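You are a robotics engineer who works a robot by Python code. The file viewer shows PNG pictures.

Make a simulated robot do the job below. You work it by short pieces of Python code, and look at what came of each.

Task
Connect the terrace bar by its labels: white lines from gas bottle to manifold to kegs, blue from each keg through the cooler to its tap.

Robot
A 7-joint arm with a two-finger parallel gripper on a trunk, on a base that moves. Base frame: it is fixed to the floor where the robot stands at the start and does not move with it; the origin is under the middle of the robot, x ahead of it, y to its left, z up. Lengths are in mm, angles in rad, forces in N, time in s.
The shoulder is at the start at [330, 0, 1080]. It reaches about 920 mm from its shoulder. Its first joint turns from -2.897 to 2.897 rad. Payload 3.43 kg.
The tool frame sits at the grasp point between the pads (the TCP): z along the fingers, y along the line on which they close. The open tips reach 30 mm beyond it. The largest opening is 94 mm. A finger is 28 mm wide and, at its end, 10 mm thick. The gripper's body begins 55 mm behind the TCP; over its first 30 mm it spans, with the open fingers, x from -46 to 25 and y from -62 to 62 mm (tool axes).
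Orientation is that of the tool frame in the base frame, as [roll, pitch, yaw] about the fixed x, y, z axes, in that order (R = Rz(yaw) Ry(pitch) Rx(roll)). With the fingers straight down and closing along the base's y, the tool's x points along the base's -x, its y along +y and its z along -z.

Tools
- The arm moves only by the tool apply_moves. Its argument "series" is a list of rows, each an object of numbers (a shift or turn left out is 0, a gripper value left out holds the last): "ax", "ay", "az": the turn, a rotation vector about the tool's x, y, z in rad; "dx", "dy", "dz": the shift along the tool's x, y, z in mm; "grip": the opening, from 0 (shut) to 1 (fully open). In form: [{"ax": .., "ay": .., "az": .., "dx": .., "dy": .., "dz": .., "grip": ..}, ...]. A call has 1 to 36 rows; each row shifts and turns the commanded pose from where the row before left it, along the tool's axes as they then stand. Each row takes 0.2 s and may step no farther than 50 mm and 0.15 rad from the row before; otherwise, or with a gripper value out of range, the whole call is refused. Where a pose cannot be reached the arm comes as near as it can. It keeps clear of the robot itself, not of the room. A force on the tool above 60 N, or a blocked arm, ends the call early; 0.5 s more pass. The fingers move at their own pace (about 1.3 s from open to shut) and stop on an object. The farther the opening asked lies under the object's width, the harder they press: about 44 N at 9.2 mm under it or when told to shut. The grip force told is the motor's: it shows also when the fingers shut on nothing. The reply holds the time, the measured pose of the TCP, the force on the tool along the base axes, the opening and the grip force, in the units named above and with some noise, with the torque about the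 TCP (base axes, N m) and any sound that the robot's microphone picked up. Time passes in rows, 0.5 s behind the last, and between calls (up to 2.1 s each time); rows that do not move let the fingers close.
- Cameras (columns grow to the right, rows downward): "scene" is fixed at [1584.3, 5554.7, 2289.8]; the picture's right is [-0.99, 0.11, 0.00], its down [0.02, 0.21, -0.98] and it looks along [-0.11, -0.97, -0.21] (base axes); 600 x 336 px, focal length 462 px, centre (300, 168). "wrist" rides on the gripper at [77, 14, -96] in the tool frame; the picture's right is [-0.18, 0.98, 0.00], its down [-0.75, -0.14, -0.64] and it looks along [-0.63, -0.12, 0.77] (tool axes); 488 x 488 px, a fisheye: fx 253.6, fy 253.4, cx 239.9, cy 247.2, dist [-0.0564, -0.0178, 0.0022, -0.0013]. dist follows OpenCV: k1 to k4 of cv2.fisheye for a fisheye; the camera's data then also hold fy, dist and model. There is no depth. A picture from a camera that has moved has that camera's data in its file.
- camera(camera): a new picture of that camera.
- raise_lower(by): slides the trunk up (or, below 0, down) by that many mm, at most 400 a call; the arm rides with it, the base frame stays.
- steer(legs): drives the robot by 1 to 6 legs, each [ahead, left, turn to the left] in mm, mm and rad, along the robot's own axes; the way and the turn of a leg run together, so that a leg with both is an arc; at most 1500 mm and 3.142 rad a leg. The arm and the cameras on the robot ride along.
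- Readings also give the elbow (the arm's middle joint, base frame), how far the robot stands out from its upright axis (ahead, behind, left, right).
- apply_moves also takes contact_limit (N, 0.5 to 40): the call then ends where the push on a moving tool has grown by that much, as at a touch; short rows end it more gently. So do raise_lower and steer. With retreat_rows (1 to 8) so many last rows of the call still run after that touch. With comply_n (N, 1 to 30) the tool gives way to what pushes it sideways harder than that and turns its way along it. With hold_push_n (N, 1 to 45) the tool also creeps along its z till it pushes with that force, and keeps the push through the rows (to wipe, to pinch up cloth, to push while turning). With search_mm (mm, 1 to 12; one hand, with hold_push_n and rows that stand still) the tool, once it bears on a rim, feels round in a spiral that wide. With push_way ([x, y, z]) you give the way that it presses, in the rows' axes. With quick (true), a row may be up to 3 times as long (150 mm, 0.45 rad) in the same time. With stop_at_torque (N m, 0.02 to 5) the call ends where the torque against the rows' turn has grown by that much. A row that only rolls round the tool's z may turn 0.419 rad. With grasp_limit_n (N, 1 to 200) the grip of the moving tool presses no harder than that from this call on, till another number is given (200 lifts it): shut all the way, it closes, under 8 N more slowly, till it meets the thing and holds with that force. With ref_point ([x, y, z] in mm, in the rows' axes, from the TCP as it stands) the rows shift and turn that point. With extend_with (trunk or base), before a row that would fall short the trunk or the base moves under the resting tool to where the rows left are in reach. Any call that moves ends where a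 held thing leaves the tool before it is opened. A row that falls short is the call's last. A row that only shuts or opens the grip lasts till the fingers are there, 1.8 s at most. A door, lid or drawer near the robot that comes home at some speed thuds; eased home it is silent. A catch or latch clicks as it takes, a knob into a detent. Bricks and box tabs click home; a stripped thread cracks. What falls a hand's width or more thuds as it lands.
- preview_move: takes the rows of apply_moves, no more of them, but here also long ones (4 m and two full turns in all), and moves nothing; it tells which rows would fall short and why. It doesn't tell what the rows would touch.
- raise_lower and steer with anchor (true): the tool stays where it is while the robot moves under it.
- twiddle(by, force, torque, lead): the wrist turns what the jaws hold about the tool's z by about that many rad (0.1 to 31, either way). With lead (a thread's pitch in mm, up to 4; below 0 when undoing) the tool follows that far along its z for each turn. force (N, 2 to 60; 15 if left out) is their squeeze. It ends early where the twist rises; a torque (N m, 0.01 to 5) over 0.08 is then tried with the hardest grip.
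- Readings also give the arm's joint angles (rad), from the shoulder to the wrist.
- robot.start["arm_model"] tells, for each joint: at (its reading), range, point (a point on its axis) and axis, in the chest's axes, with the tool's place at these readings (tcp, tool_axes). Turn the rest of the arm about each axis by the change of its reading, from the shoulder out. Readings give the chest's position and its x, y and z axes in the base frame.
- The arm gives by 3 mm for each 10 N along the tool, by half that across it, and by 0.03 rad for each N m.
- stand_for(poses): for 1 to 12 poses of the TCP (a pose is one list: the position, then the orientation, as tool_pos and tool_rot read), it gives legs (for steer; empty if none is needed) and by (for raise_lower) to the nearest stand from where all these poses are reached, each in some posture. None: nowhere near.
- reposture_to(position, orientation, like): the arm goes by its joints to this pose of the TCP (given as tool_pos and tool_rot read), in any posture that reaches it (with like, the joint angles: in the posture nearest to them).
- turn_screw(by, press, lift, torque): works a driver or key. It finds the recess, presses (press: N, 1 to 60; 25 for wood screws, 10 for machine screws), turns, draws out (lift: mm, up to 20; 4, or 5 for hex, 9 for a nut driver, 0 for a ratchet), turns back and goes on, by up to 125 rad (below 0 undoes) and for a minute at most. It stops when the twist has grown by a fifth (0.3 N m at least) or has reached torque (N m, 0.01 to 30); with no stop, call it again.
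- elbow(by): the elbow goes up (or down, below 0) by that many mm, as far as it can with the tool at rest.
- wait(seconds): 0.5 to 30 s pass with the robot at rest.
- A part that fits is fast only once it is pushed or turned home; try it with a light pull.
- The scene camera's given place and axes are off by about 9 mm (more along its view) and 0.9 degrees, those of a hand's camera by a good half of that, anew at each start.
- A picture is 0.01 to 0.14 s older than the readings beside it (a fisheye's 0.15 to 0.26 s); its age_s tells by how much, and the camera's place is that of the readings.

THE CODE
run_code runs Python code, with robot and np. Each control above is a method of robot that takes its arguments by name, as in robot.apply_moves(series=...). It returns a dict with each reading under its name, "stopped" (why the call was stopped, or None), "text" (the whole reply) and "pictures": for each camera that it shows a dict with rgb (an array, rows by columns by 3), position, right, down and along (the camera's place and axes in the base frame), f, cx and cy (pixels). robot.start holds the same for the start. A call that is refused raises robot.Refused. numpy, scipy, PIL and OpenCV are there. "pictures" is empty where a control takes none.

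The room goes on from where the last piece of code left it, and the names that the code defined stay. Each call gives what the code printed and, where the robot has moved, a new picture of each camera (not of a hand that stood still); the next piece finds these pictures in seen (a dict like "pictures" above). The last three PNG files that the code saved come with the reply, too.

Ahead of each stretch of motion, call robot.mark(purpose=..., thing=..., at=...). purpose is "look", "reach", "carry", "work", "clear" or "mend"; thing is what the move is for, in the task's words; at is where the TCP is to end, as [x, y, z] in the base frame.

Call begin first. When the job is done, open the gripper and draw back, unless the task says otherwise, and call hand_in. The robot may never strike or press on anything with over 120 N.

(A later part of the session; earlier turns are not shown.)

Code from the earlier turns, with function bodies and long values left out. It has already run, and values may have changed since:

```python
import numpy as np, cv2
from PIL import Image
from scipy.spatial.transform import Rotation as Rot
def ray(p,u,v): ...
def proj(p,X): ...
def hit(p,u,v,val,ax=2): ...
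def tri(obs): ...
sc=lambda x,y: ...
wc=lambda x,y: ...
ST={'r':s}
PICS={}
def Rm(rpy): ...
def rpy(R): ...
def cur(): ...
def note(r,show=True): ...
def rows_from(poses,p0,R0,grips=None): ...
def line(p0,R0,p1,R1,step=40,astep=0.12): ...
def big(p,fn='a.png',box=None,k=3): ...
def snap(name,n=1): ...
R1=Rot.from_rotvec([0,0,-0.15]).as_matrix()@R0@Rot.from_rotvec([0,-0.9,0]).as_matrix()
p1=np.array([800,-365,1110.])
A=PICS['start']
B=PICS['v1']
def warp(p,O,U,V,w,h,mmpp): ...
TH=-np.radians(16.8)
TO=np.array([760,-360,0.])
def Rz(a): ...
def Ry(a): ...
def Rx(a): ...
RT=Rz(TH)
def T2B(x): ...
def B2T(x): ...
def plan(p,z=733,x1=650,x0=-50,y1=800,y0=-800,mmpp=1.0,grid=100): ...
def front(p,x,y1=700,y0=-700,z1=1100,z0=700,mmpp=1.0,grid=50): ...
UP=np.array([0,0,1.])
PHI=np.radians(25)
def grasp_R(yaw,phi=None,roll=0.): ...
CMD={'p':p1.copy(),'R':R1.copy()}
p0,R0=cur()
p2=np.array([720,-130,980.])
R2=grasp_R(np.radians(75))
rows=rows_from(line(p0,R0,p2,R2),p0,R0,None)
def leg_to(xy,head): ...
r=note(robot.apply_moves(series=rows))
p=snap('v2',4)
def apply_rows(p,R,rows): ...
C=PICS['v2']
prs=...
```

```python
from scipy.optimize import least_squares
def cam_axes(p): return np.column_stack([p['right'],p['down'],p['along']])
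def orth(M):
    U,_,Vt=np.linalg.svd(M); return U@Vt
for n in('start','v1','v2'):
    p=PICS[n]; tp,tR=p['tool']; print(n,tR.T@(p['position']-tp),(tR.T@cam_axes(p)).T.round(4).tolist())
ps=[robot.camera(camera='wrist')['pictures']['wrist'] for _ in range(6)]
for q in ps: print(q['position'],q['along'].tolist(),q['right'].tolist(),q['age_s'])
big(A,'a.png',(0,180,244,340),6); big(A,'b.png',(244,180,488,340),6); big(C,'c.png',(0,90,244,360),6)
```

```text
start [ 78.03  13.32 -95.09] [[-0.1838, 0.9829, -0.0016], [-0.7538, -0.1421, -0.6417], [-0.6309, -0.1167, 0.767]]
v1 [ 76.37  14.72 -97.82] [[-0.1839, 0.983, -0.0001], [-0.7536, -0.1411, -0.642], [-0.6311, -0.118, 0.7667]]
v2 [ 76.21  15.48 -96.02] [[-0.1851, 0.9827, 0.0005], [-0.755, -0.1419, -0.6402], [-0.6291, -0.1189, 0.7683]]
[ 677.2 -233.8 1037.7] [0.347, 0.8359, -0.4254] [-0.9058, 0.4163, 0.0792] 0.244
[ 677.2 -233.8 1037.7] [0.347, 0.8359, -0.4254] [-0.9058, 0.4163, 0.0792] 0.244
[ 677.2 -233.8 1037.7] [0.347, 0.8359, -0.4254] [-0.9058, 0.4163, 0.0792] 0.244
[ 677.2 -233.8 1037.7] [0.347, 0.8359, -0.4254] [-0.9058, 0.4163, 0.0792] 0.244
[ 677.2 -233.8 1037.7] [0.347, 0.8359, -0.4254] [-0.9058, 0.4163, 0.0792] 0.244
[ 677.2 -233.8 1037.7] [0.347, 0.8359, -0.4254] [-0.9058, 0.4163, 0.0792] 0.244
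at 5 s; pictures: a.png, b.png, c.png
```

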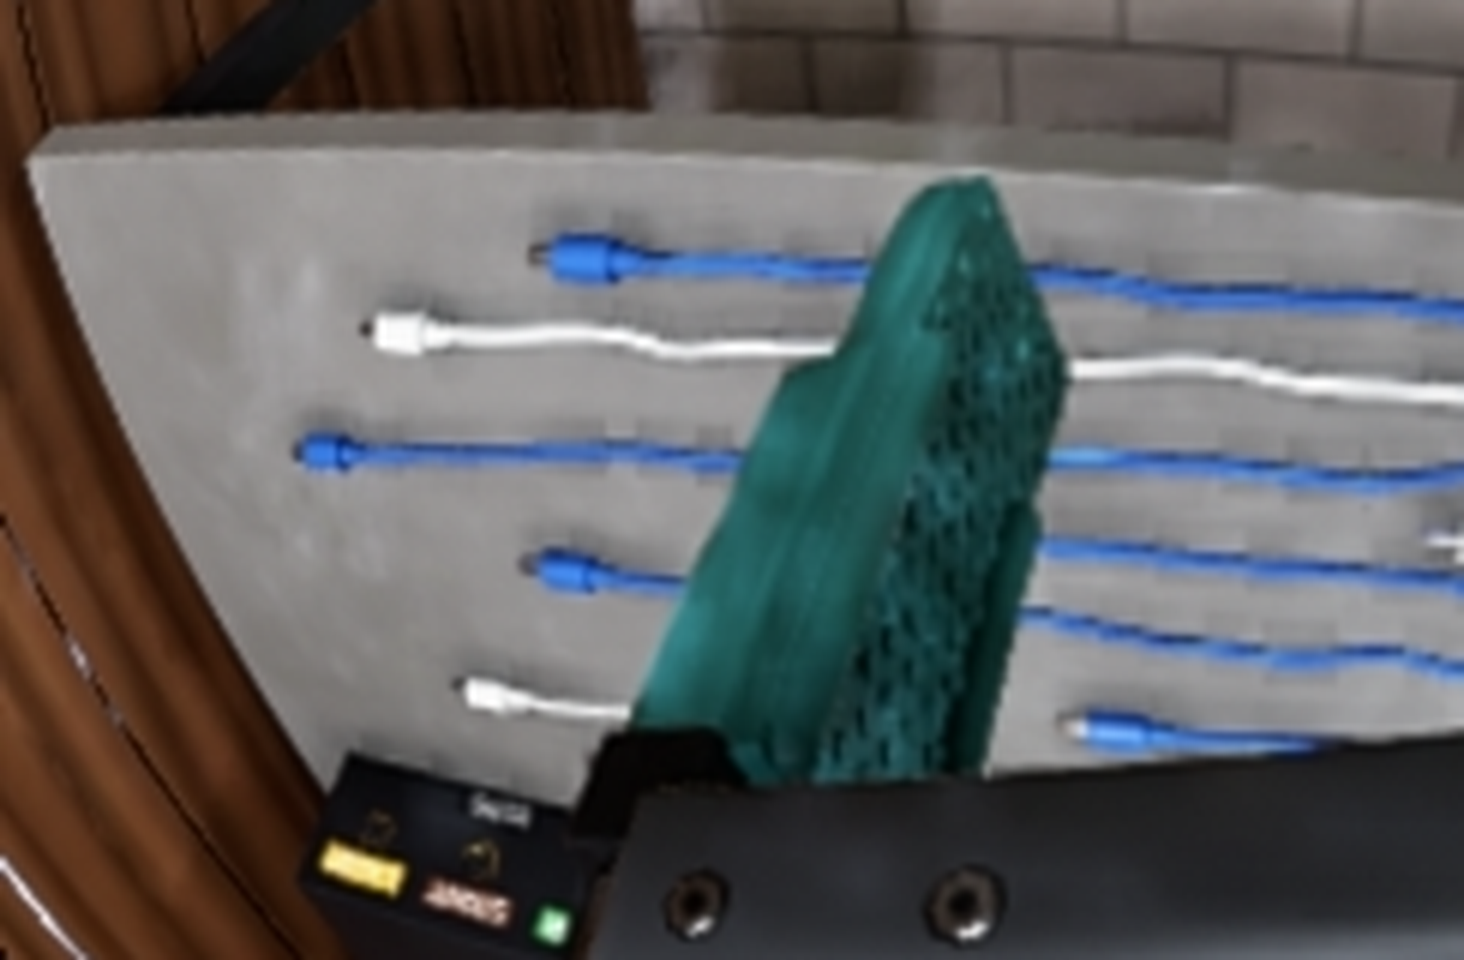

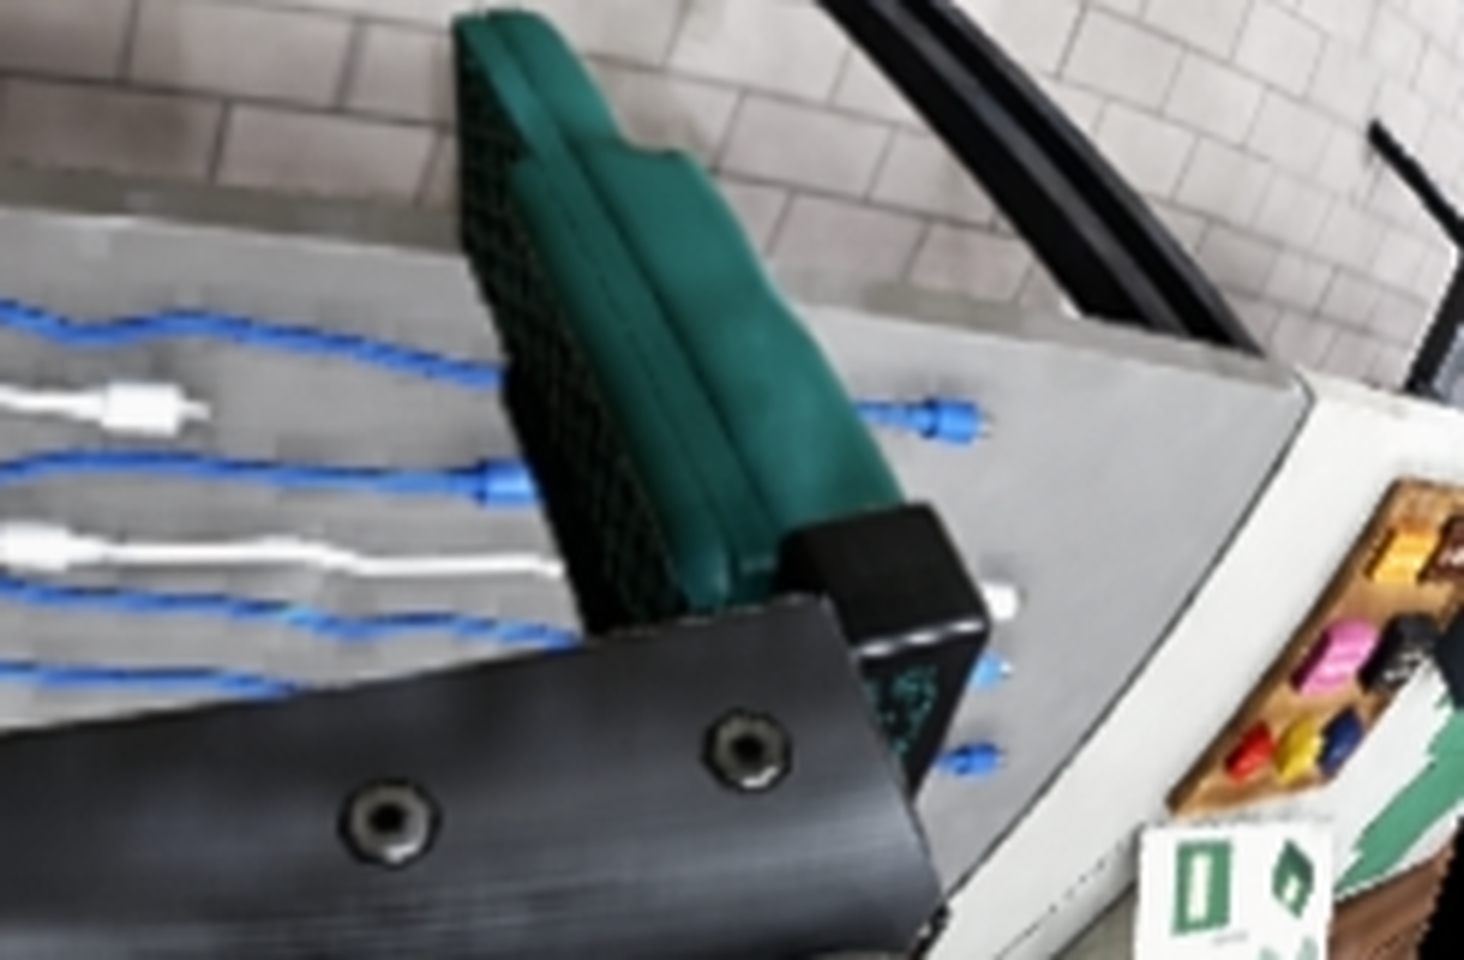

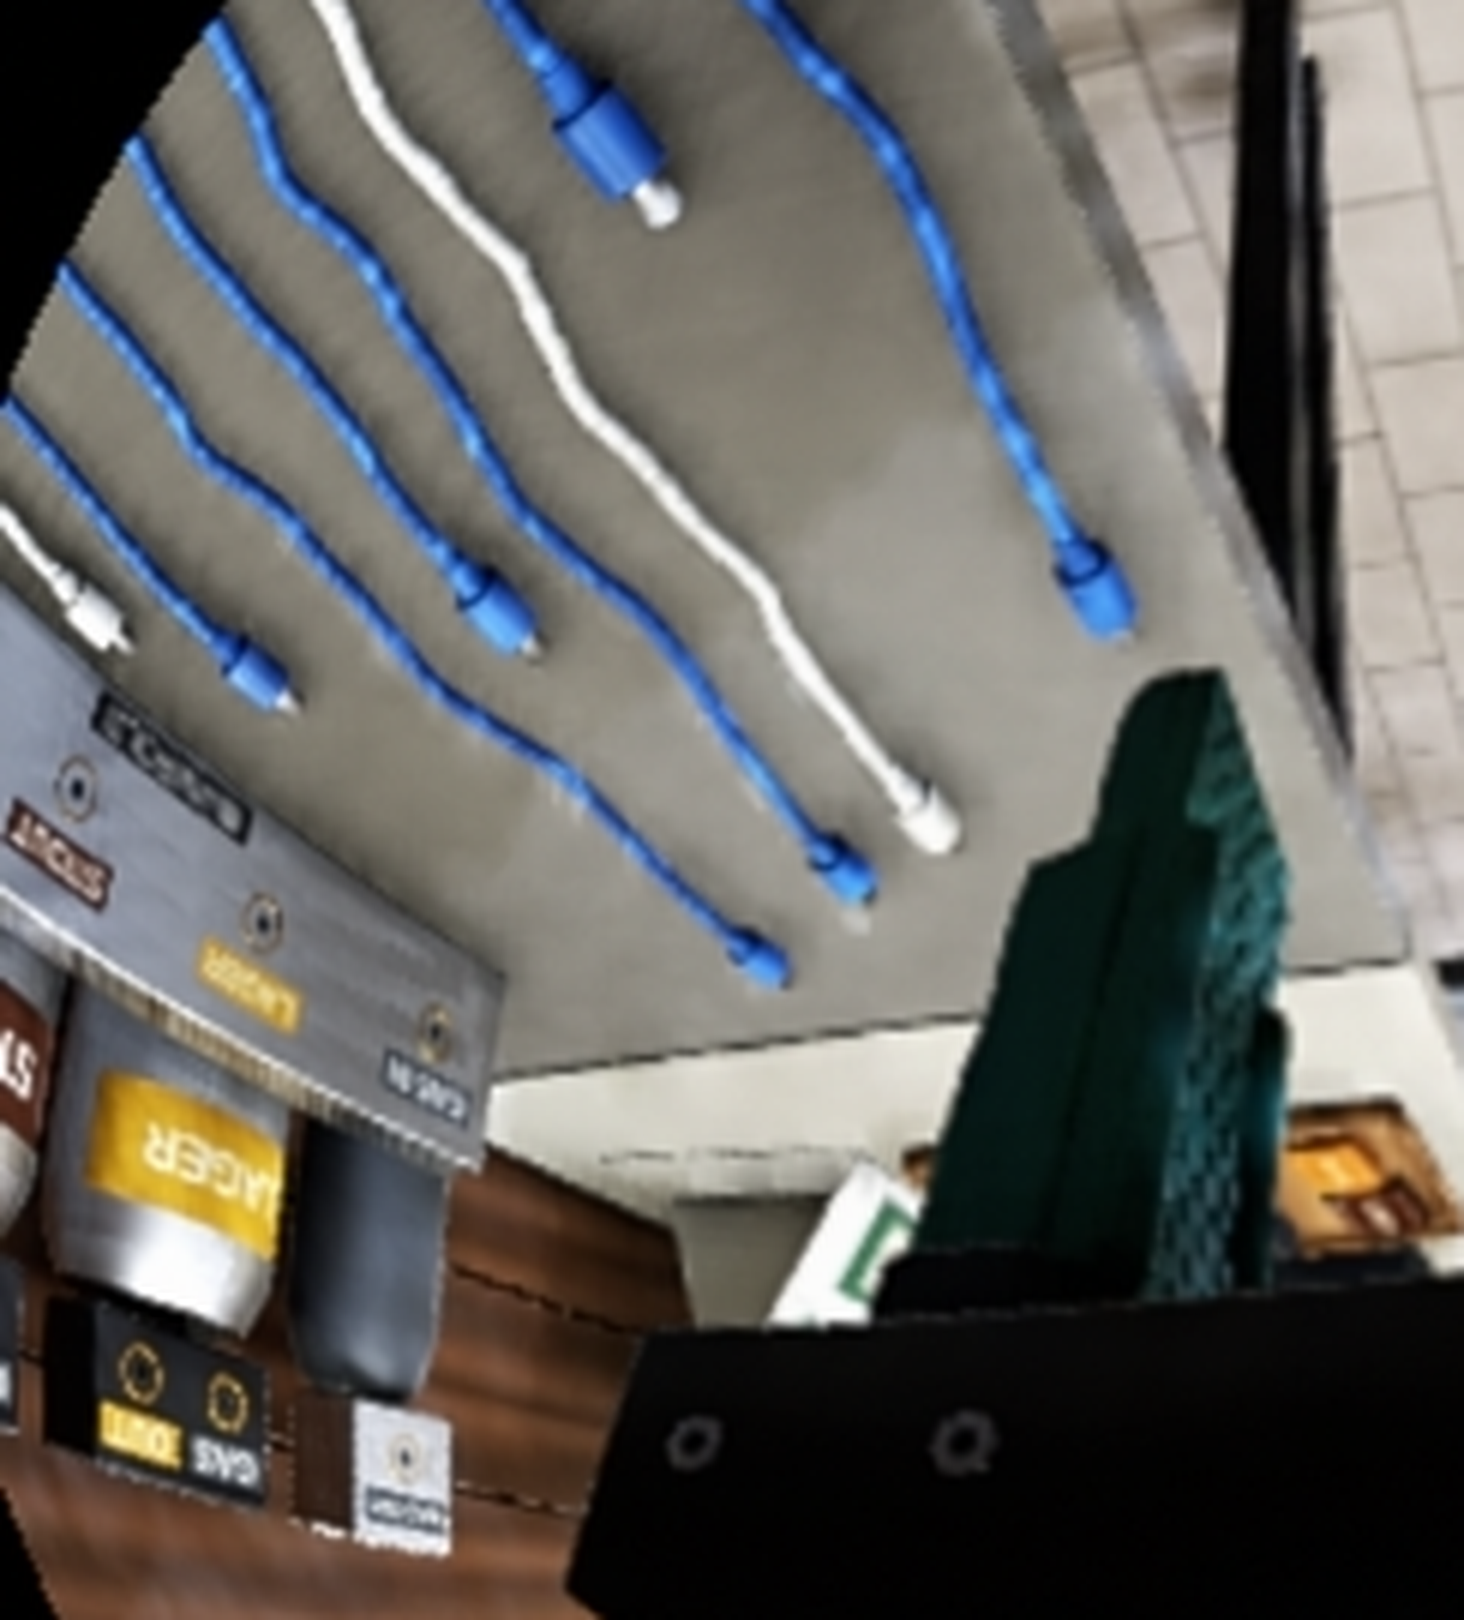

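```python
CAL={'x':np.zeros(9)}
def fix(p,x=None):
    x=CAL['x'] if x is None else x
    M=orth(cam_axes(p)); M2=M@Rot.from_rotvec(x[:3]).as_matrix()
    q=dict(p); q['position']=p['position']+M@x[3:6]; q['right'],q['down'],q['along']=M2.T
    if len(x)>6: q['f']=p['f']*(1+x[6]); q['fy']=p['fy']*(1+x[6]); q['cx']=p['cx']+x[7]; q['cy']=p['cy']+x[8]
    return q
def cr(x0,y0,k): return lambda x,y:(x0+x/k-.5,y0+y/k-.5)
a1=cr(0,180,6);a2=cr(244,180,6);c1=cr(0,90,6)
OBS=[]  # name, pic, u, v, sigma
def ob(n,pic,uv,sg=0.5): OBS.append((n,pic,uv[0],uv[1],sg))
for n,uv in {'mGAS':(1215,352),'mLAG':(1124,337),'mSTO':(1009,325),'bottle':(1270,552),'lagGAS':(1190,553),'lagOUT':(1147,553),'p10L':(970,262),'p9L':(1063,240),'p6L':(1139,166),'p7L':(1306,271),'p4R':(680,24),'p5R':(293,152),'p7R':(443,217),'p8R':(98,419),'p6R':(98,326),'tCID':(192,477),'tSTO':(131,507),'tLAG':(84,533),'yel':(163,948),'grn':(279,946)}.items(): ob(n,'v1',wc(*uv))
for n,uv in {'mGAS':(437,1032),'mLAG':(262,922),'mSTO':(77,788),'bottle':(406,1457),'lagGAS':(228,1402),'lagOUT':(141,1373),'p10L':(93,615),'p9L':(254,673),'p6L':(497,613),'p7L':(757,958),'p5L':(842,870),'p4L':(927,818),'p1L':(1096,590),'p3L':(610,143),'corL':(1405,960)}.items(): ob(n,'v2',c1(*uv))
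for n,uv in {'p6R':(568,571),'p8R':(487,694),'p7R':(1115,731),'tSTO':(480,862),'tLAG':(379,827)}.items(): ob(n,'start',a1(*uv))
for n,uv in {'p4R':(35,546),'p1L':(950,421),'p7L':(978,759),'corL':(1312,398)}.items(): ob(n,'start',a2(*uv))
ob('yel','start',wc(155,1268));ob('grn','start',wc(266,1330))
ob('foot1','start',wc(1083,466),1);ob('foot1','v2',wc(634,262),1);ob('foot2','start',wc(1124,477),1);ob('foot2','v2',wc(655,302),1)
def ba(free=(0,)*9,verbose=True):
    names=sorted({o[0] for o in OBS}); idx={n:i for i,n in enumerate(names)}
    X0=[]
    for n in names:
        o=[(PICS[q[1]],q[2],q[3]) for q in OBS if q[0]==n]
        X0.append(hit(*o[0],740) if n[0]=='p' or len(o)<2 else tri(o)[0])
    sig=np.array([.006]*3+[4]*3+([.02,3,3] if free else [1e-6,1e-4,1e-4]))
    def res(v):
        x=v[:9]*sig; zp=v[9]; X=v[10:].reshape(-1,3); P={k:fix(PICS[k],x) for k in {o[1] for o in OBS}}
        r=[(proj(P[o[1]],X[idx[o[0]]])-[o[2],o[3]])/o[4] for o in OBS]
        r.append(v[:9])
        r.append([(X[idx[n]][2]-zp)/0.5 for n in names if n[0]=='p'])
        r.append([(X[idx['corL']][2]-zp+11)/2,X[idx['foot1']][2]/5,X[idx['foot2']][2]/5])
        for g in(('mGAS','mLAG','mSTO'),('tCID','tSTO','tLAG'),('lagGAS','lagOUT'),('yel','grn')):
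            r.append([(X[idx[n]][2]-X[idx[g[0]]][2])/0.5 for n in g[1:]])
        return np.concatenate(r)
    sol=least_squares(res,np.r_[np.zeros(9),740,np.ravel(X0)],x_scale='jac')
    v=sol.x; print('cost',sol.cost,'x',(v[:9]*sig).round(4).tolist(),'zp',v[9])
    if verbose:
        for n in names: print(n,B2T(v[10:].reshape(-1,3)[idx[n]]),[(o[1],(sol.fun[2*i:2*i+2]*o[4]).round(1).tolist()) for i,o in enumerate(OBS) if o[0]==n])
    return v[:9]*sig
x=ba(False); x2=ba(True,False)
```

```text
cost 33.90714006753945 x [-0.0021, -0.0161, 0.0052, -9.2126, -8.8007, -13.5915, -0.0, 0.0, 0.0] zp 757.3725657489766
bottle [583.22 693.19 975.93] [('v1', [0.2, 0.1]), ('v2', [-0.1, -0.1])]
corL [-17.05 700.5  746.73] [('v2', [-0.2, 0.3]), ('start', [-0.2, -0.5])]
foot1 [ 16.34 603.36  -0.5 ] [('start', [-1.5, 0.8]), ('v2', [1.1, 0.9])]
foot2 [  7.23 689.08   0.37] [('start', [-1.5, -0.7]), ('v2', [0.1, 1.5])]
grn [ 446.27 -402.45 1222.48] [('v1', [-0.3, -0.2]), ('start', [0.3, 0.1])]
lagGAS [562.63 529.97 978.68] [('v1', [0.2, -0.0]), ('v2', [-0.2, 0.1])]
lagOUT [558.5  463.49 978.73] [('v1', [0.2, 0.3]), ('v2', [-0.0, -0.5])]
mGAS [441.66 561.55 780.76] [('v1', [0.2, -0.4]), ('v2', [-0.3, 0.3])]
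mLAG [444.38 432.73 780.76] [('v1', [-0.1, -0.2]), ('v2', [0.0, 0.2])]
mSTO [445.61 303.68 780.8 ] [('v1', [0.0, 0.5]), ('v2', [0.3, -0.4])]
p10L [373.59 250.09 757.34] [('v1', [0.2, -0.1]), ('v2', [-0.3, -0.0])]
p1L [ 19.7  398.75 757.36] [('v2', [0.1, 0.1]), ('start', [-0.2, -0.0])]
p3L [ 72.7  202.95 757.37] [('v2', [0.0, -0.0])]
p4L [123.23 501.03 757.37] [('v2', [0.0, -0.0])]
p4R [115.55  28.07 757.42] [('v1', [-0.3, 0.4]), ('start', [0.5, -0.4])]
p5L [173.36 525.63 757.37] [('v2', [-0.0, -0.0])]
p5R [ 133.23 -180.86  757.37] [('v1', [0.0, 0.0])]
p6L [204.29 335.72 757.36] [('v1', [0.4, 0.2]), ('v2', [-0.2, -0.4])]
p6R [ 184.37 -381.06  757.43] [('v1', [0.4, 0.3]), ('start', [-0.1, -0.5])]
p7L [254.46 584.94 757.32] [('v1', [1.0, -0.6]), ('v2', [-0.7, 0.2]), ('start', [-0.1, -0.2])]
p7R [ 249.95 -123.76  757.34] [('v1', [-0.4, 0.1]), ('start', [0.6, -0.0])]
p8R [ 295.19 -478.72  757.4 ] [('v1', [0.2, 0.2]), ('start', [-0.1, -0.3])]
p9L [324.81 317.18 757.37] [('v1', [-0.1, -0.2]), ('v2', [-0.0, 0.2])]
tCID [ 399.21 -424.41  806.24] [('v1', [0.0, -0.0])]
tLAG [ 393.95 -592.9   806.23] [('v1', [-0.2, -0.3]), ('start', [-0.1, 0.4])]
tSTO [ 398.   -512.13  806.25] [('v1', [0.1, -0.0]), ('start', [-0.1, -0.0])]
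yel [ 441.85 -560.33 1222.4 ] [('v1', [0.1, -0.1]), ('start', [-0.3, 0.4])]
cost 30.078875440490865 x [-0.0038, -0.0139, 0.0049, -8.2003, -8.0197, -8.4967, -0.0058, 0.607, 0.8864] zp 757.4101690711087
at 5 s; pictures: none, as the robot has not moved
```

```python
r=note(robot.wait(seconds=0.5))
p=snap('v2b'); print(p['position'],C['position'],p['along'].tolist(),C['along'].tolist(),p['age_s'])
g=lambda q:cv2.cvtColor(q['rgb'],cv2.COLOR_RGB2GRAY)
pts=np.float32([[o[2],o[3]] for o in OBS if o[1]=='v2']).reshape(-1,1,2)
n,st,_=cv2.calcOpticalFlowPyrLK(g(C),g(p),pts,None,winSize=(15,15),maxLevel=2)
print((n-pts).reshape(-1,2).T)
```

```text
t 5.7 pos [721.1, -131.6, 983.0] rot [3.141, 0.442, -1.835] F [0.3, 1.2, 0.2] T [0.0, 0.02, 0.01] gap 41.9 0.1 stop: None q [1.461, 1.487, -1.203, 2.231, 1.951, -1.525, -0.492]
  >> ['mean force: [-0.09, 0.09, 0.36]']
[ 677.9 -233.1 1038.3] [ 677.2 -233.8 1037.7] [0.3464, 0.8373, -0.4231] [0.347, 0.8359, -0.4254] 0.22
[[-5.41 -5.28 -4.7  -4.95 -4.81 -4.41 -4.76 -4.86 -5.24 -4.38 -4.79 -5.15 -5.22 -5.11 -5.06 -4.06 -4.07]
 [ 1.88  1.64  1.05  1.85  2.06  1.86  0.58  1.25  0.97  2.3   2.4   1.73  1.37  0.2   1.89  1.24  1.05]]
at 6 s; pictures: scene, wrist
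```

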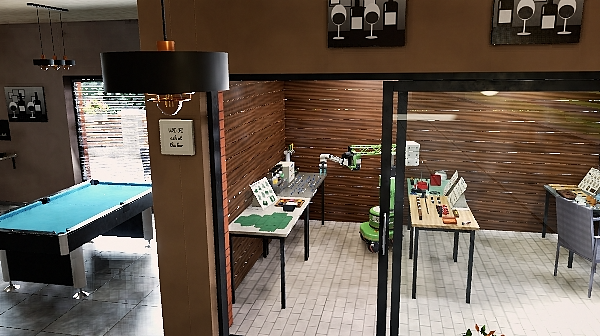

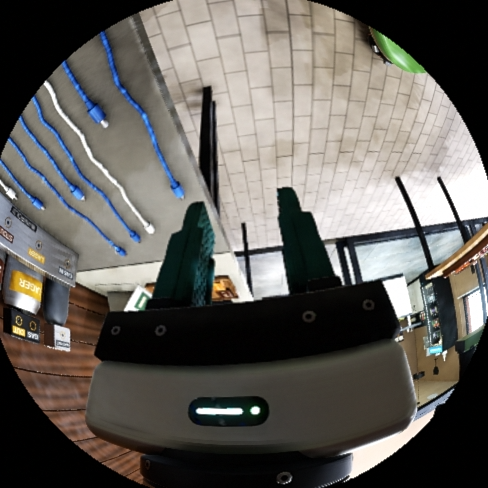

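```python
n2=n.reshape(-1,2); j=0
for i,o in enumerate(OBS):
    if o[1]=='v2': OBS[i]=(o[0],'v2b',float(n2[j,0]),float(n2[j,1]),o[4]); j+=1
POSE_SIG={'v1':(0.015,4.)}
def perturb(p,d):
    q=dict(p); M=Rot.from_rotvec(d[:3]).as_matrix()@cam_axes(p); q['right'],q['down'],q['along']=M.T; q['position']=p['position']+d[3:]; return q
def ba(verbose=True):
    names=sorted({o[0] for o in OBS}); idx={n:i for i,n in enumerate(names)}
    views=sorted({o[1] for o in OBS}); vs=np.array([[POSE_SIG.get(k,(0.001,0.5))[0]]*3+[POSE_SIG.get(k,(0.001,0.5))[1]]*3 for k in views]); nv=vs.size
    X0=[]
    for n in names:
        o=[(PICS[q[1]],q[2],q[3]) for q in OBS if q[0]==n]
        X0.append(hit(*o[0],740) if n[0]=='p' or len(o)<2 else tri(o)[0])
    sig=np.array([.006]*3+[4]*3)
    def res(v):
        x=v[:6]*sig; zp=v[6]; D=v[7:7+nv].reshape(-1,6)*vs; X=v[7+nv:].reshape(-1,3); P={k:fix(perturb(PICS[k],D[i]),x) for i,k in enumerate(views)}
        r=[(proj(P[o[1]],X[idx[o[0]]])-[o[2],o[3]])/o[4] for o in OBS]
        r.append(v[:6]); r.append(v[7:7+nv])
        r.append([(X[idx[n]][2]-zp)/0.5 for n in names if n[0]=='p'])
        r.append([(X[idx['corL']][2]-zp+11)/2,X[idx['foot1']][2]/5,X[idx['foot2']][2]/5])
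        for g in(('mGAS','mLAG','mSTO','mCID'),('tCID','tSTO','tLAG'),('lagGAS','lagOUT'),('yel','grn')):
            r.append([(X[idx[n]][2]-X[idx[g[0]]][2])/0.5 for n in g[1:] if n in idx])
        return np.concatenate(r)
    sol=least_squares(res,np.r_[np.zeros(6),740,np.zeros(nv),np.ravel(X0)],x_scale='jac')
    v=sol.x; print('cost',sol.cost,'x',(v[:6]*sig).round(4).tolist(),'zp',v[6])
    D=v[7:7+nv].reshape(-1,6)*vs
    for i,k in enumerate(views): print(k,(D[i,:3]*1000).round(1),D[i,3:].round(1))
    X=v[7+nv:].reshape(-1,3)
    if verbose:
        for n in names: print(n,B2T(X[idx[n]]),[(o[1],(sol.fun[2*i:2*i+2]*o[4]).round(1).tolist()) for i,o in enumerate(OBS) if o[0]==n])
    return v[:6]*sig,{k:D[i] for i,k in enumerate(views)},{n:X[idx[n]] for n in names}
x,DV,PT=ba()
```

```text
cost 12.995013966306113 x [-0.0071, -0.0021, 0.0015, -0.9605, -0.6726, -6.559] zp 786.2530345061116
start [-0.2 -0.2  0. ] [0.  0.  0.1]
v1 [18.3 12.5  3.4] [-4.3  1.   0.6]
v2b [ 0.1  0.1 -0. ] [ 0.  -0.  -0.1]
bottle [ 478.63  611.25 1002.71] [('v1', [-0.1, -0.1]), ('v2b', [0.1, 0.1])]
corL [-24.82 682.59 774.97] [('v2b', [0.2, -0.1]), ('start', [0.0, 0.3])]
foot1 [ 21.95 631.9   -0.16] [('start', [-1.0, 0.3]), ('v2b', [0.6, 0.7])]
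foot2 [ 12.15 718.38   0.6 ] [('start', [-1.0, -1.1]), ('v2b', [-0.4, 1.3])]
grn [ 434.23 -371.89 1218.64] [('v1', [-0.2, -0.0]), ('start', [0.3, -0.3])]
lagGAS [ 476.86  482.74 1001.94] [('v1', [0.0, 0.0]), ('v2b', [-0.0, -0.0])]
lagOUT [ 470.55  422.59 1001.93] [('v1', [0.3, 0.3]), ('v2b', [-0.2, -0.3])]
mGAS [378.48 519.87 824.28] [('v1', [-0.3, -0.1]), ('v2b', [0.2, 0.2])]
mLAG [378.79 402.86 824.29] [('v1', [-0.2, -0.1]), ('v2b', [0.1, 0.2])]
mSTO [377.44 286.52 824.27] [('v1', [0.2, 0.1]), ('v2b', [-0.2, -0.1])]
p10L [339.6  250.76 786.26] [('v1', [-0.2, -0.2]), ('v2b', [0.1, 0.2])]
p1L [  8.19 390.27 786.26] [('v2b', [-0.0, -0.1]), ('start', [0.2, 0.1])]
p3L [ 55.95 205.94 786.25] [('v2b', [0.0, 0.0])]
p4L [107.19 489.98 786.25] [('v2b', [-0.0, 0.0])]
p4R [100.46  40.1  786.27] [('v1', [0.1, 0.1]), ('start', [-0.1, -0.1])]
p5L [156.01 517.05 786.25] [('v2b', [-0.0, 0.0])]
p5R [ 119.49 -155.29  786.25] [('v1', [-0.0, -0.0])]
p6L [181.35 331.63 786.24] [('v1', [0.2, 0.1]), ('v2b', [-0.1, -0.2])]
p6R [ 166.65 -338.16  786.28] [('v1', [0.2, -0.1]), ('start', [-0.3, 0.0])]
p7L [230.91 572.82 786.25] [('v1', [0.5, -0.0]), ('v2b', [-0.4, -0.3]), ('start', [0.2, 0.0])]
p7R [226.51 -99.59 786.23] [('v1', [-0.2, -0.1]), ('start', [0.2, 0.2])]
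p8R [ 268.97 -425.29  786.24] [('v1', [-0.1, 0.1]), ('start', [0.2, -0.0])]
p9L [294.98 314.95 786.28] [('v1', [-0.3, -0.0]), ('v2b', [0.2, 0.1])]
tCID [ 378.02 -383.96  823.3 ] [('v1', [0.0, 0.0])]
tLAG [ 373.77 -541.14  823.28] [('v1', [-0.2, -0.1]), ('start', [-0.0, 0.3])]
tSTO [ 377.73 -465.99  823.32] [('v1', [0.2, 0.1]), ('start', [-0.0, -0.2])]
yel [ 439.26 -529.9  1218.53] [('v1', [0.3, 0.1]), ('start', [-0.4, 0.2])]
at 6 s; pictures: none, as the robot has not moved
```

```python
CAL['x']=x
leg=leg_to(T2B([-440,300,0]),TH); print(leg)
robot.mark(purpose='reach',thing='white line, rear row, left plug',at=list(T2B([280,168,983])))
r0=ST['r']
r=note(robot.steer(legs=[leg])); print(r['text'])
r=note(robot.wait(seconds=0.5))
print(B2T(r['tool_pos']),B2T(r['chest position']),r['chest axes'])
p=snap('v3'); big(p)
```

```text
[414.8509013533058, 115.8079691762823, -0.2932153143350474]
t 9.3 pos [1087.3, -257.0, 983.9] rot [3.14, 0.443, -2.106] F [0.0, 0.1, 0.7] T [0.0, -0.01, -0.04] gap 41.9 0.0 stop: None q [1.461, 1.487, -1.203, 2.229, 1.953, -1.525, -0.492]
clock: 9.3
tool_pos: [1087.3, -257.0, 983.9]
tool_rot: [3.14, 0.443, -2.106]
ft_force: [0.0, 0.1, 0.7]
torque: [0.0, -0.01, -0.04]
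finger_gap: 41.9
gripper_force: 0.0
joint angles: [1.461, 1.487, -1.203, 2.229, 1.953, -1.525, -0.492]
elbow: [722.1, -397.8, 1065.9]
trunk travel left (down, up): [-279.0, 331.0]
robot x, y, heading: [426.9, 61.1, -0.271]
stands out: [767.0, 450.0, 306.0, 440.0]
chest position: [746.2, -27.1, 1083.4]
chest axes: [[0.9635, -0.2677, 0.0001], [0.2677, 0.9635, 0.0001], [-0.0001, 0.0, 1.0]]
t 9.8 pos [1087.7, -257.0, 983.7] rot [3.14, 0.443, -2.106] F [-0.2, 0.6, 0.6] T [0.0, 0.0, 0.05] gap 41.9 0.0 stop: None q [1.461, 1.487, -1.203, 2.231, 1.951, -1.525, -0.492]
  >> ['mean force: [-0.34, 0.11, -0.31]']
[283.94 193.32 983.7 ] [-109.14  314.79 1083.3 ] [[0.9636, -0.2675, -0.0002], [0.2675, 0.9636, 0.0001], [0.0001, -0.0001, 1.0]]
at 10 s; pictures: scene, wrist, a.png
```

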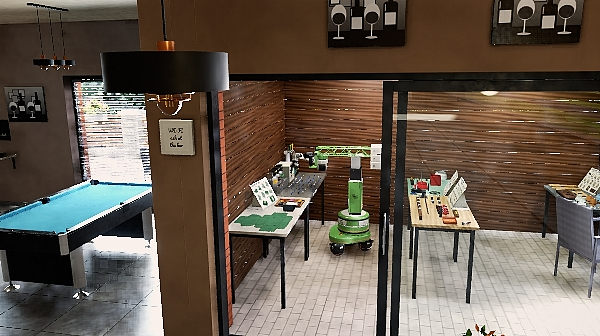

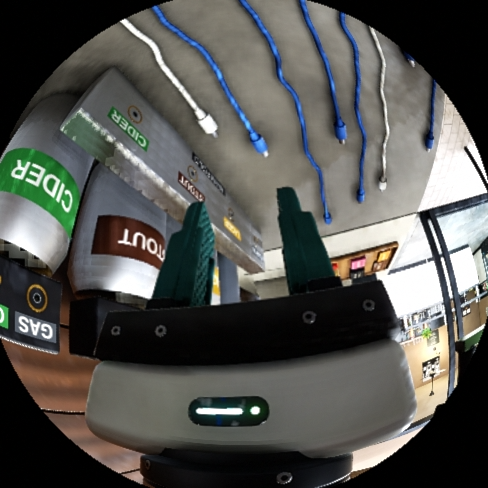

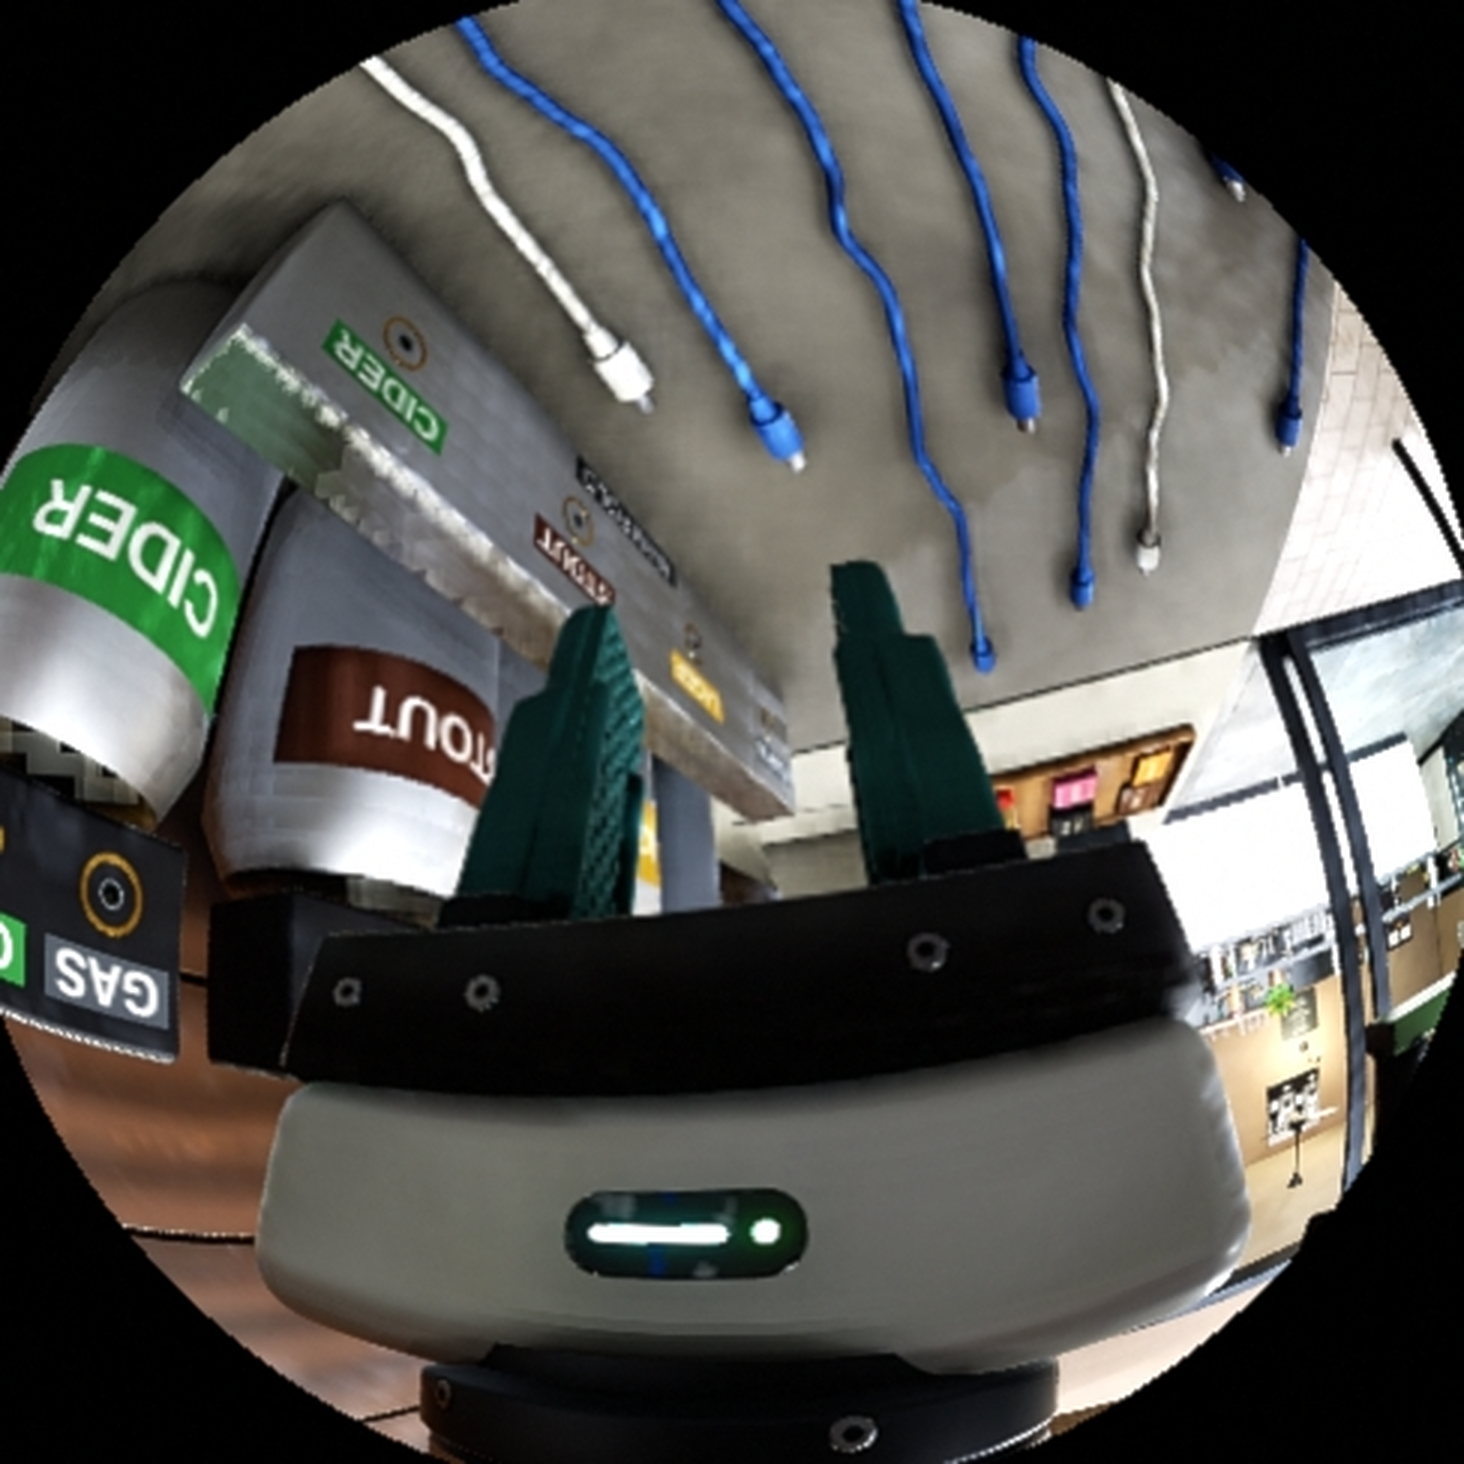

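```python
for n,uv in {'p10L':(623,372),'p9L':(777,431),'p7L':(983,653),'p6L':(1021,392),'p5L':(1082,586),'p4L':(1147,551),'p1L':(1289,424),'mCID':(405,343),'mSTO':(577,521),'mLAG':(692,641),'cidGAS':(111,893),'corL':(1252,637)}.items(): ob(n,'v3',wc(*uv))
for n,uv in {'mCID':(872,323),'cidGAS':(880,576),'cidOUT':(812,583),'stoGAS':(1055,561)}.items(): ob(n,'v1',wc(*uv))
OBS=[o for o in OBS if o[0] not in('cidOUT','stoGAS')]
x,DV,PT=ba(); CAL['x']=x
def V(n): return fix(perturb(PICS[n],DV[n])) if n in DV else fix(PICS[n])
Image.fromarray(plan(V('v3'),z=786,x1=420,x0=160,y1=420,y0=100,mmpp=0.25,grid=20)).save('a.png')
Image.fromarray(plan(V('v2b'),z=786,x1=120,x0=-20,y1=300,y0=120,mmpp=0.2,grid=20)).save('b.png')
```

```text
cost 22.004912435953827 x [-0.0061, -0.0101, 0.0075, -0.3348, -1.7129, -7.2115] zp 786.4239905994823
start [-0.2  0.1  0.1] [-0.   0.1  0. ]
v1 [ 9.3 15.7  1.7] [-5.2 -0.4  1.3]
v2b [-0.3  0.5 -0.4] [ 0.  -0.3 -0.3]
v3 [ 0.6 -0.5  0.1] [0.1 0.2 0.3]
bottle [477.8  599.45 999.68] [('v1', [-0.1, -0.1]), ('v2b', [0.1, 0.1])]
cidGAS [ 425.72  140.7  1007.67] [('v3', [0.0, -0.0]), ('v1', [-0.0, 0.2])]
corL [-22.2  672.2  776.71] [('v2b', [0.4, -0.0]), ('start', [-0.0, 0.3]), ('v3', [-0.4, -0.3])]
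foot1 [ 24.21 625.83  -0.08] [('start', [-0.9, 0.2]), ('v2b', [0.5, 0.6])]
foot2 [ 15.27 712.13   0.67] [('start', [-0.9, -1.3]), ('v2b', [-0.5, 1.3])]
grn [ 434.88 -380.94 1219.26] [('v1', [-0.2, -0.0]), ('start', [0.3, -0.2])]
lagGAS [475.62 472.65 999.18] [('v1', [0.0, 0.0]), ('v2b', [-0.0, -0.0])]
lagOUT [469.89 413.72 999.19] [('v1', [0.3, 0.3]), ('v2b', [-0.2, -0.3])]
mCID [377.51 165.23 821.34] [('v3', [0.0, 0.0]), ('v1', [-0.0, -0.0])]
mGAS [381.03 513.   821.33] [('v1', [-0.3, -0.0]), ('v2b', [0.2, 0.1])]
mLAG [380.02 395.24 821.3 ] [('v1', [-0.5, -0.3]), ('v2b', [0.0, -0.2]), ('v3', [0.2, 0.5])]
mSTO [379.1  281.   821.34] [('v1', [0.3, 0.2]), ('v2b', [-0.0, -0.0]), ('v3', [-0.1, -0.2])]
p10L [335.38 243.19 786.5 ] [('v1', [0.1, -0.4]), ('v2b', [0.2, 0.3]), ('v3', [-0.2, -0.1])]
p1L [  8.68 385.21 786.59] [('v2b', [0.1, -0.1]), ('start', [0.3, -0.0]), ('v3', [-0.3, -0.2])]
p3L [ 54.6  201.82 786.42] [('v2b', [0.0, -0.0])]
p4L [108.08 482.98 786.39] [('v2b', [-0.0, 0.1]), ('v3', [0.0, -0.1])]
p4R [ 98.15  36.05 786.44] [('v1', [0.0, 0.1]), ('start', [-0.0, -0.1])]
p5L [155.35 506.56 786.41] [('v2b', [-0.1, -0.5]), ('v3', [0.1, 0.4])]
p5R [ 115.63 -159.14  786.42] [('v1', [0.0, 0.0])]
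p6L [179.86 324.81 786.43] [('v1', [0.4, 0.0]), ('v2b', [-0.2, -0.2]), ('v3', [-0.0, -0.0])]
p6R [ 161.54 -342.71  786.46] [('v1', [0.2, -0.1]), ('start', [-0.3, -0.0])]
p7L [231.29 562.1  786.21] [('v1', [0.4, 0.0]), ('v2b', [-0.7, -0.4]), ('start', [-0.0, -0.0]), ('v3', [0.5, 0.6])]
p7R [ 222.65 -104.44  786.4 ] [('v1', [-0.2, -0.0]), ('start', [0.3, 0.1])]
p8R [ 263.09 -430.88  786.41] [('v1', [-0.1, 0.1]), ('start', [0.2, -0.0])]
p9L [292.63 306.42 786.34] [('v1', [-0.4, -0.1]), ('v2b', [-0.1, 0.0]), ('v3', [0.2, 0.3])]
tCID [ 371.84 -389.81  823.46] [('v1', [0.0, 0.0])]
tLAG [ 367.16 -547.9   823.44] [('v1', [-0.2, -0.1]), ('start', [-0.0, 0.2])]
tSTO [ 371.4  -472.37  823.47] [('v1', [0.1, 0.1]), ('start', [-0.0, -0.2])]
yel [ 436.23 -538.43 1219.17] [('v1', [0.2, 0.0]), ('start', [-0.4, 0.2])]
at 10 s; pictures: a.png, b.png
```

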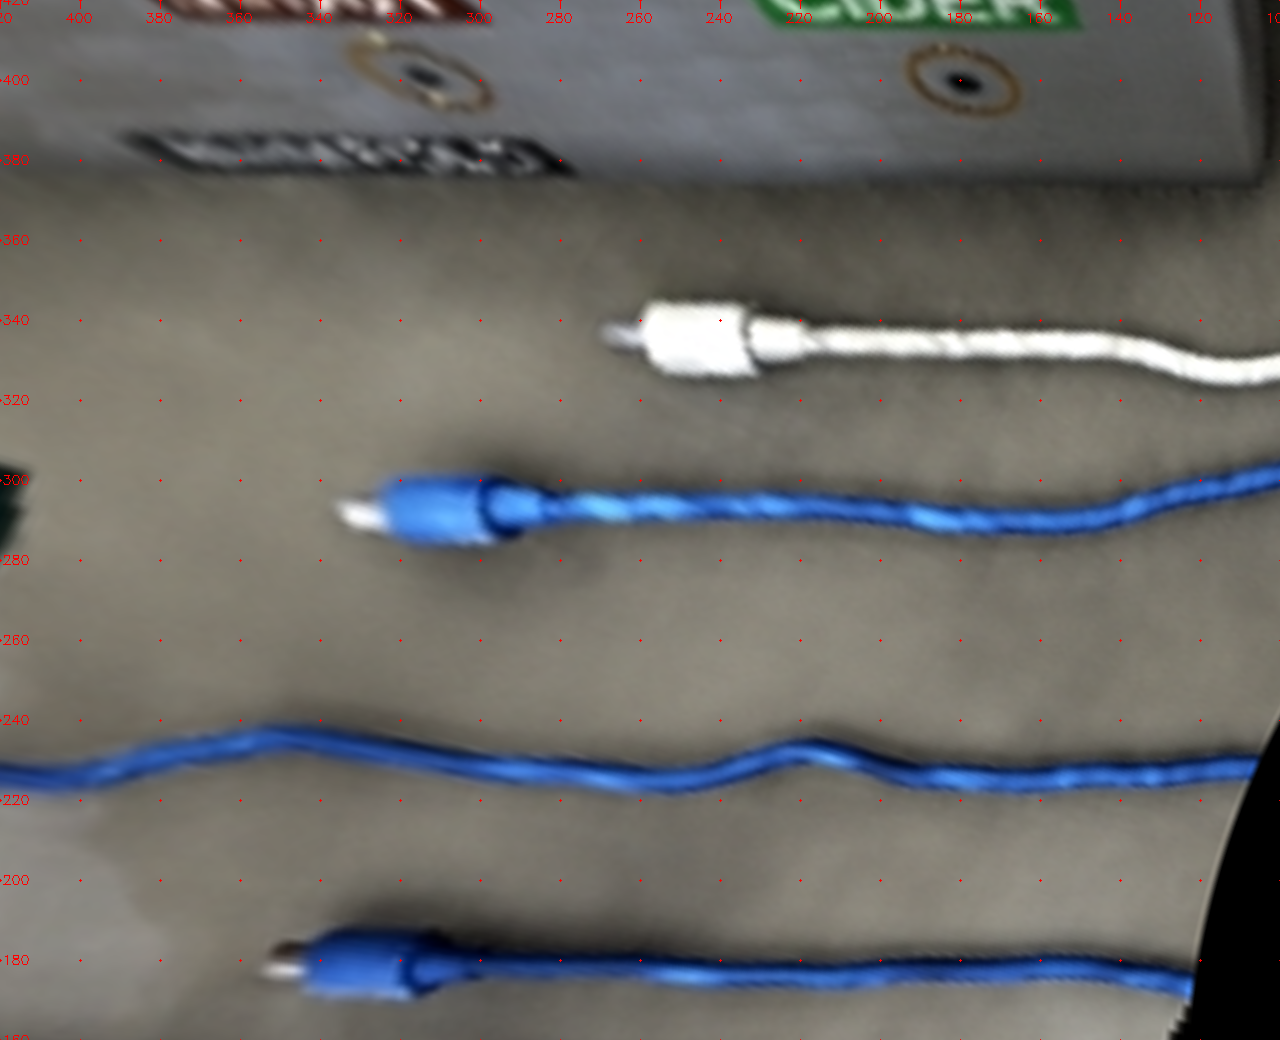

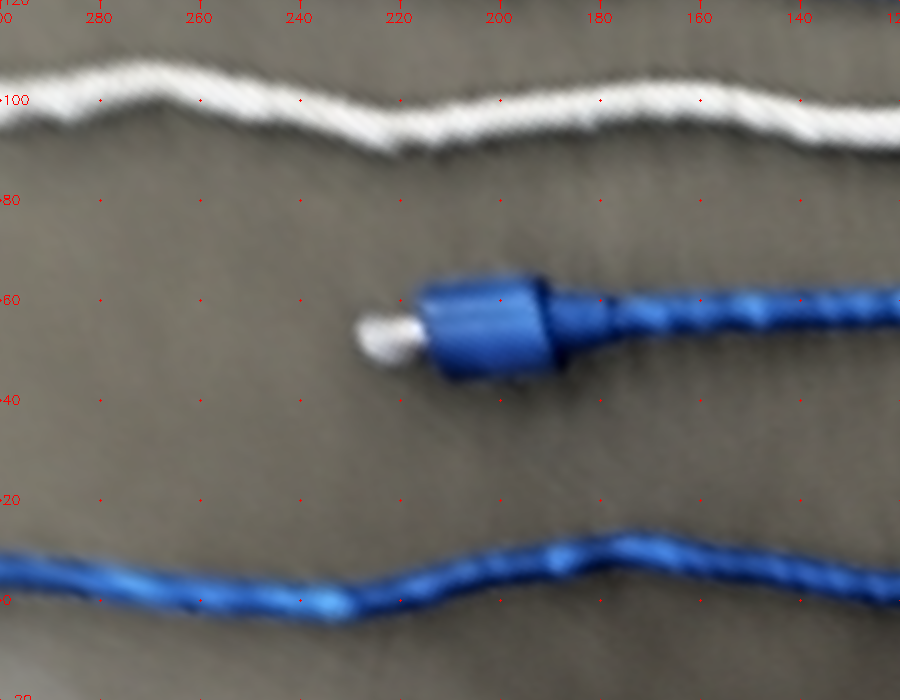

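```python
# nominal mount: mean of (camera in tool) over the pictures, anchored to the stated place
Ms=[];ts=[]
for n in('start','v2b','v3'):
    p=PICS[n]; tp,tR=p['tool']; Ms.append(tR.T@cam_axes(p)); ts.append(tR.T@(p['position']-tp)); print(ts[-1])
MC=orth(np.mean(Ms,0)); TC=np.array([77,14,-96.]); print(MC.T.round(4).tolist())
def toolcam(p,x=None):
    q=dict(p); q['position']=TC.copy(); q['right'],q['down'],q['along']=MC.T; return fix(q,x)
def side(p,y,x=None):
    im=warp(toolcam(p,x),[-40,y,-50],[1,0,0],[0,0,1],640,760,0.125).copy()
    im=(255*(im/255.)**0.55).astype(np.uint8)
    for xx in range(-40,41,10):
        for zz in range(-50,46,10): cv2.circle(im,(int((xx+40)*8),int((zz+50)*8)),2,(255,0,0),-1)
    cv2.rectangle(im,(26*8,0),(54*8,80*8),(255,255,0),1); return im
Image.fromarray(np.hstack([side(A,-47),side(PICS['v3'],-21),side(A,47)])).save('a.png')
Image.fromarray(np.hstack([side(A,-47,np.zeros(6)),side(PICS['v3'],-21,np.zeros(6)),side(A,47,np.zeros(6))])).save('b.png')
```

```text
[ 78.03  13.32 -95.09]
[ 75.1   15.25 -96.71]
[ 77.44  13.58 -97.26]
[[-0.1841, 0.9829, -0.0006], [-0.7542, -0.1416, -0.6412], [-0.6303, -0.1176, 0.7674]]
at 10 s; pictures: a.png, b.png
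```

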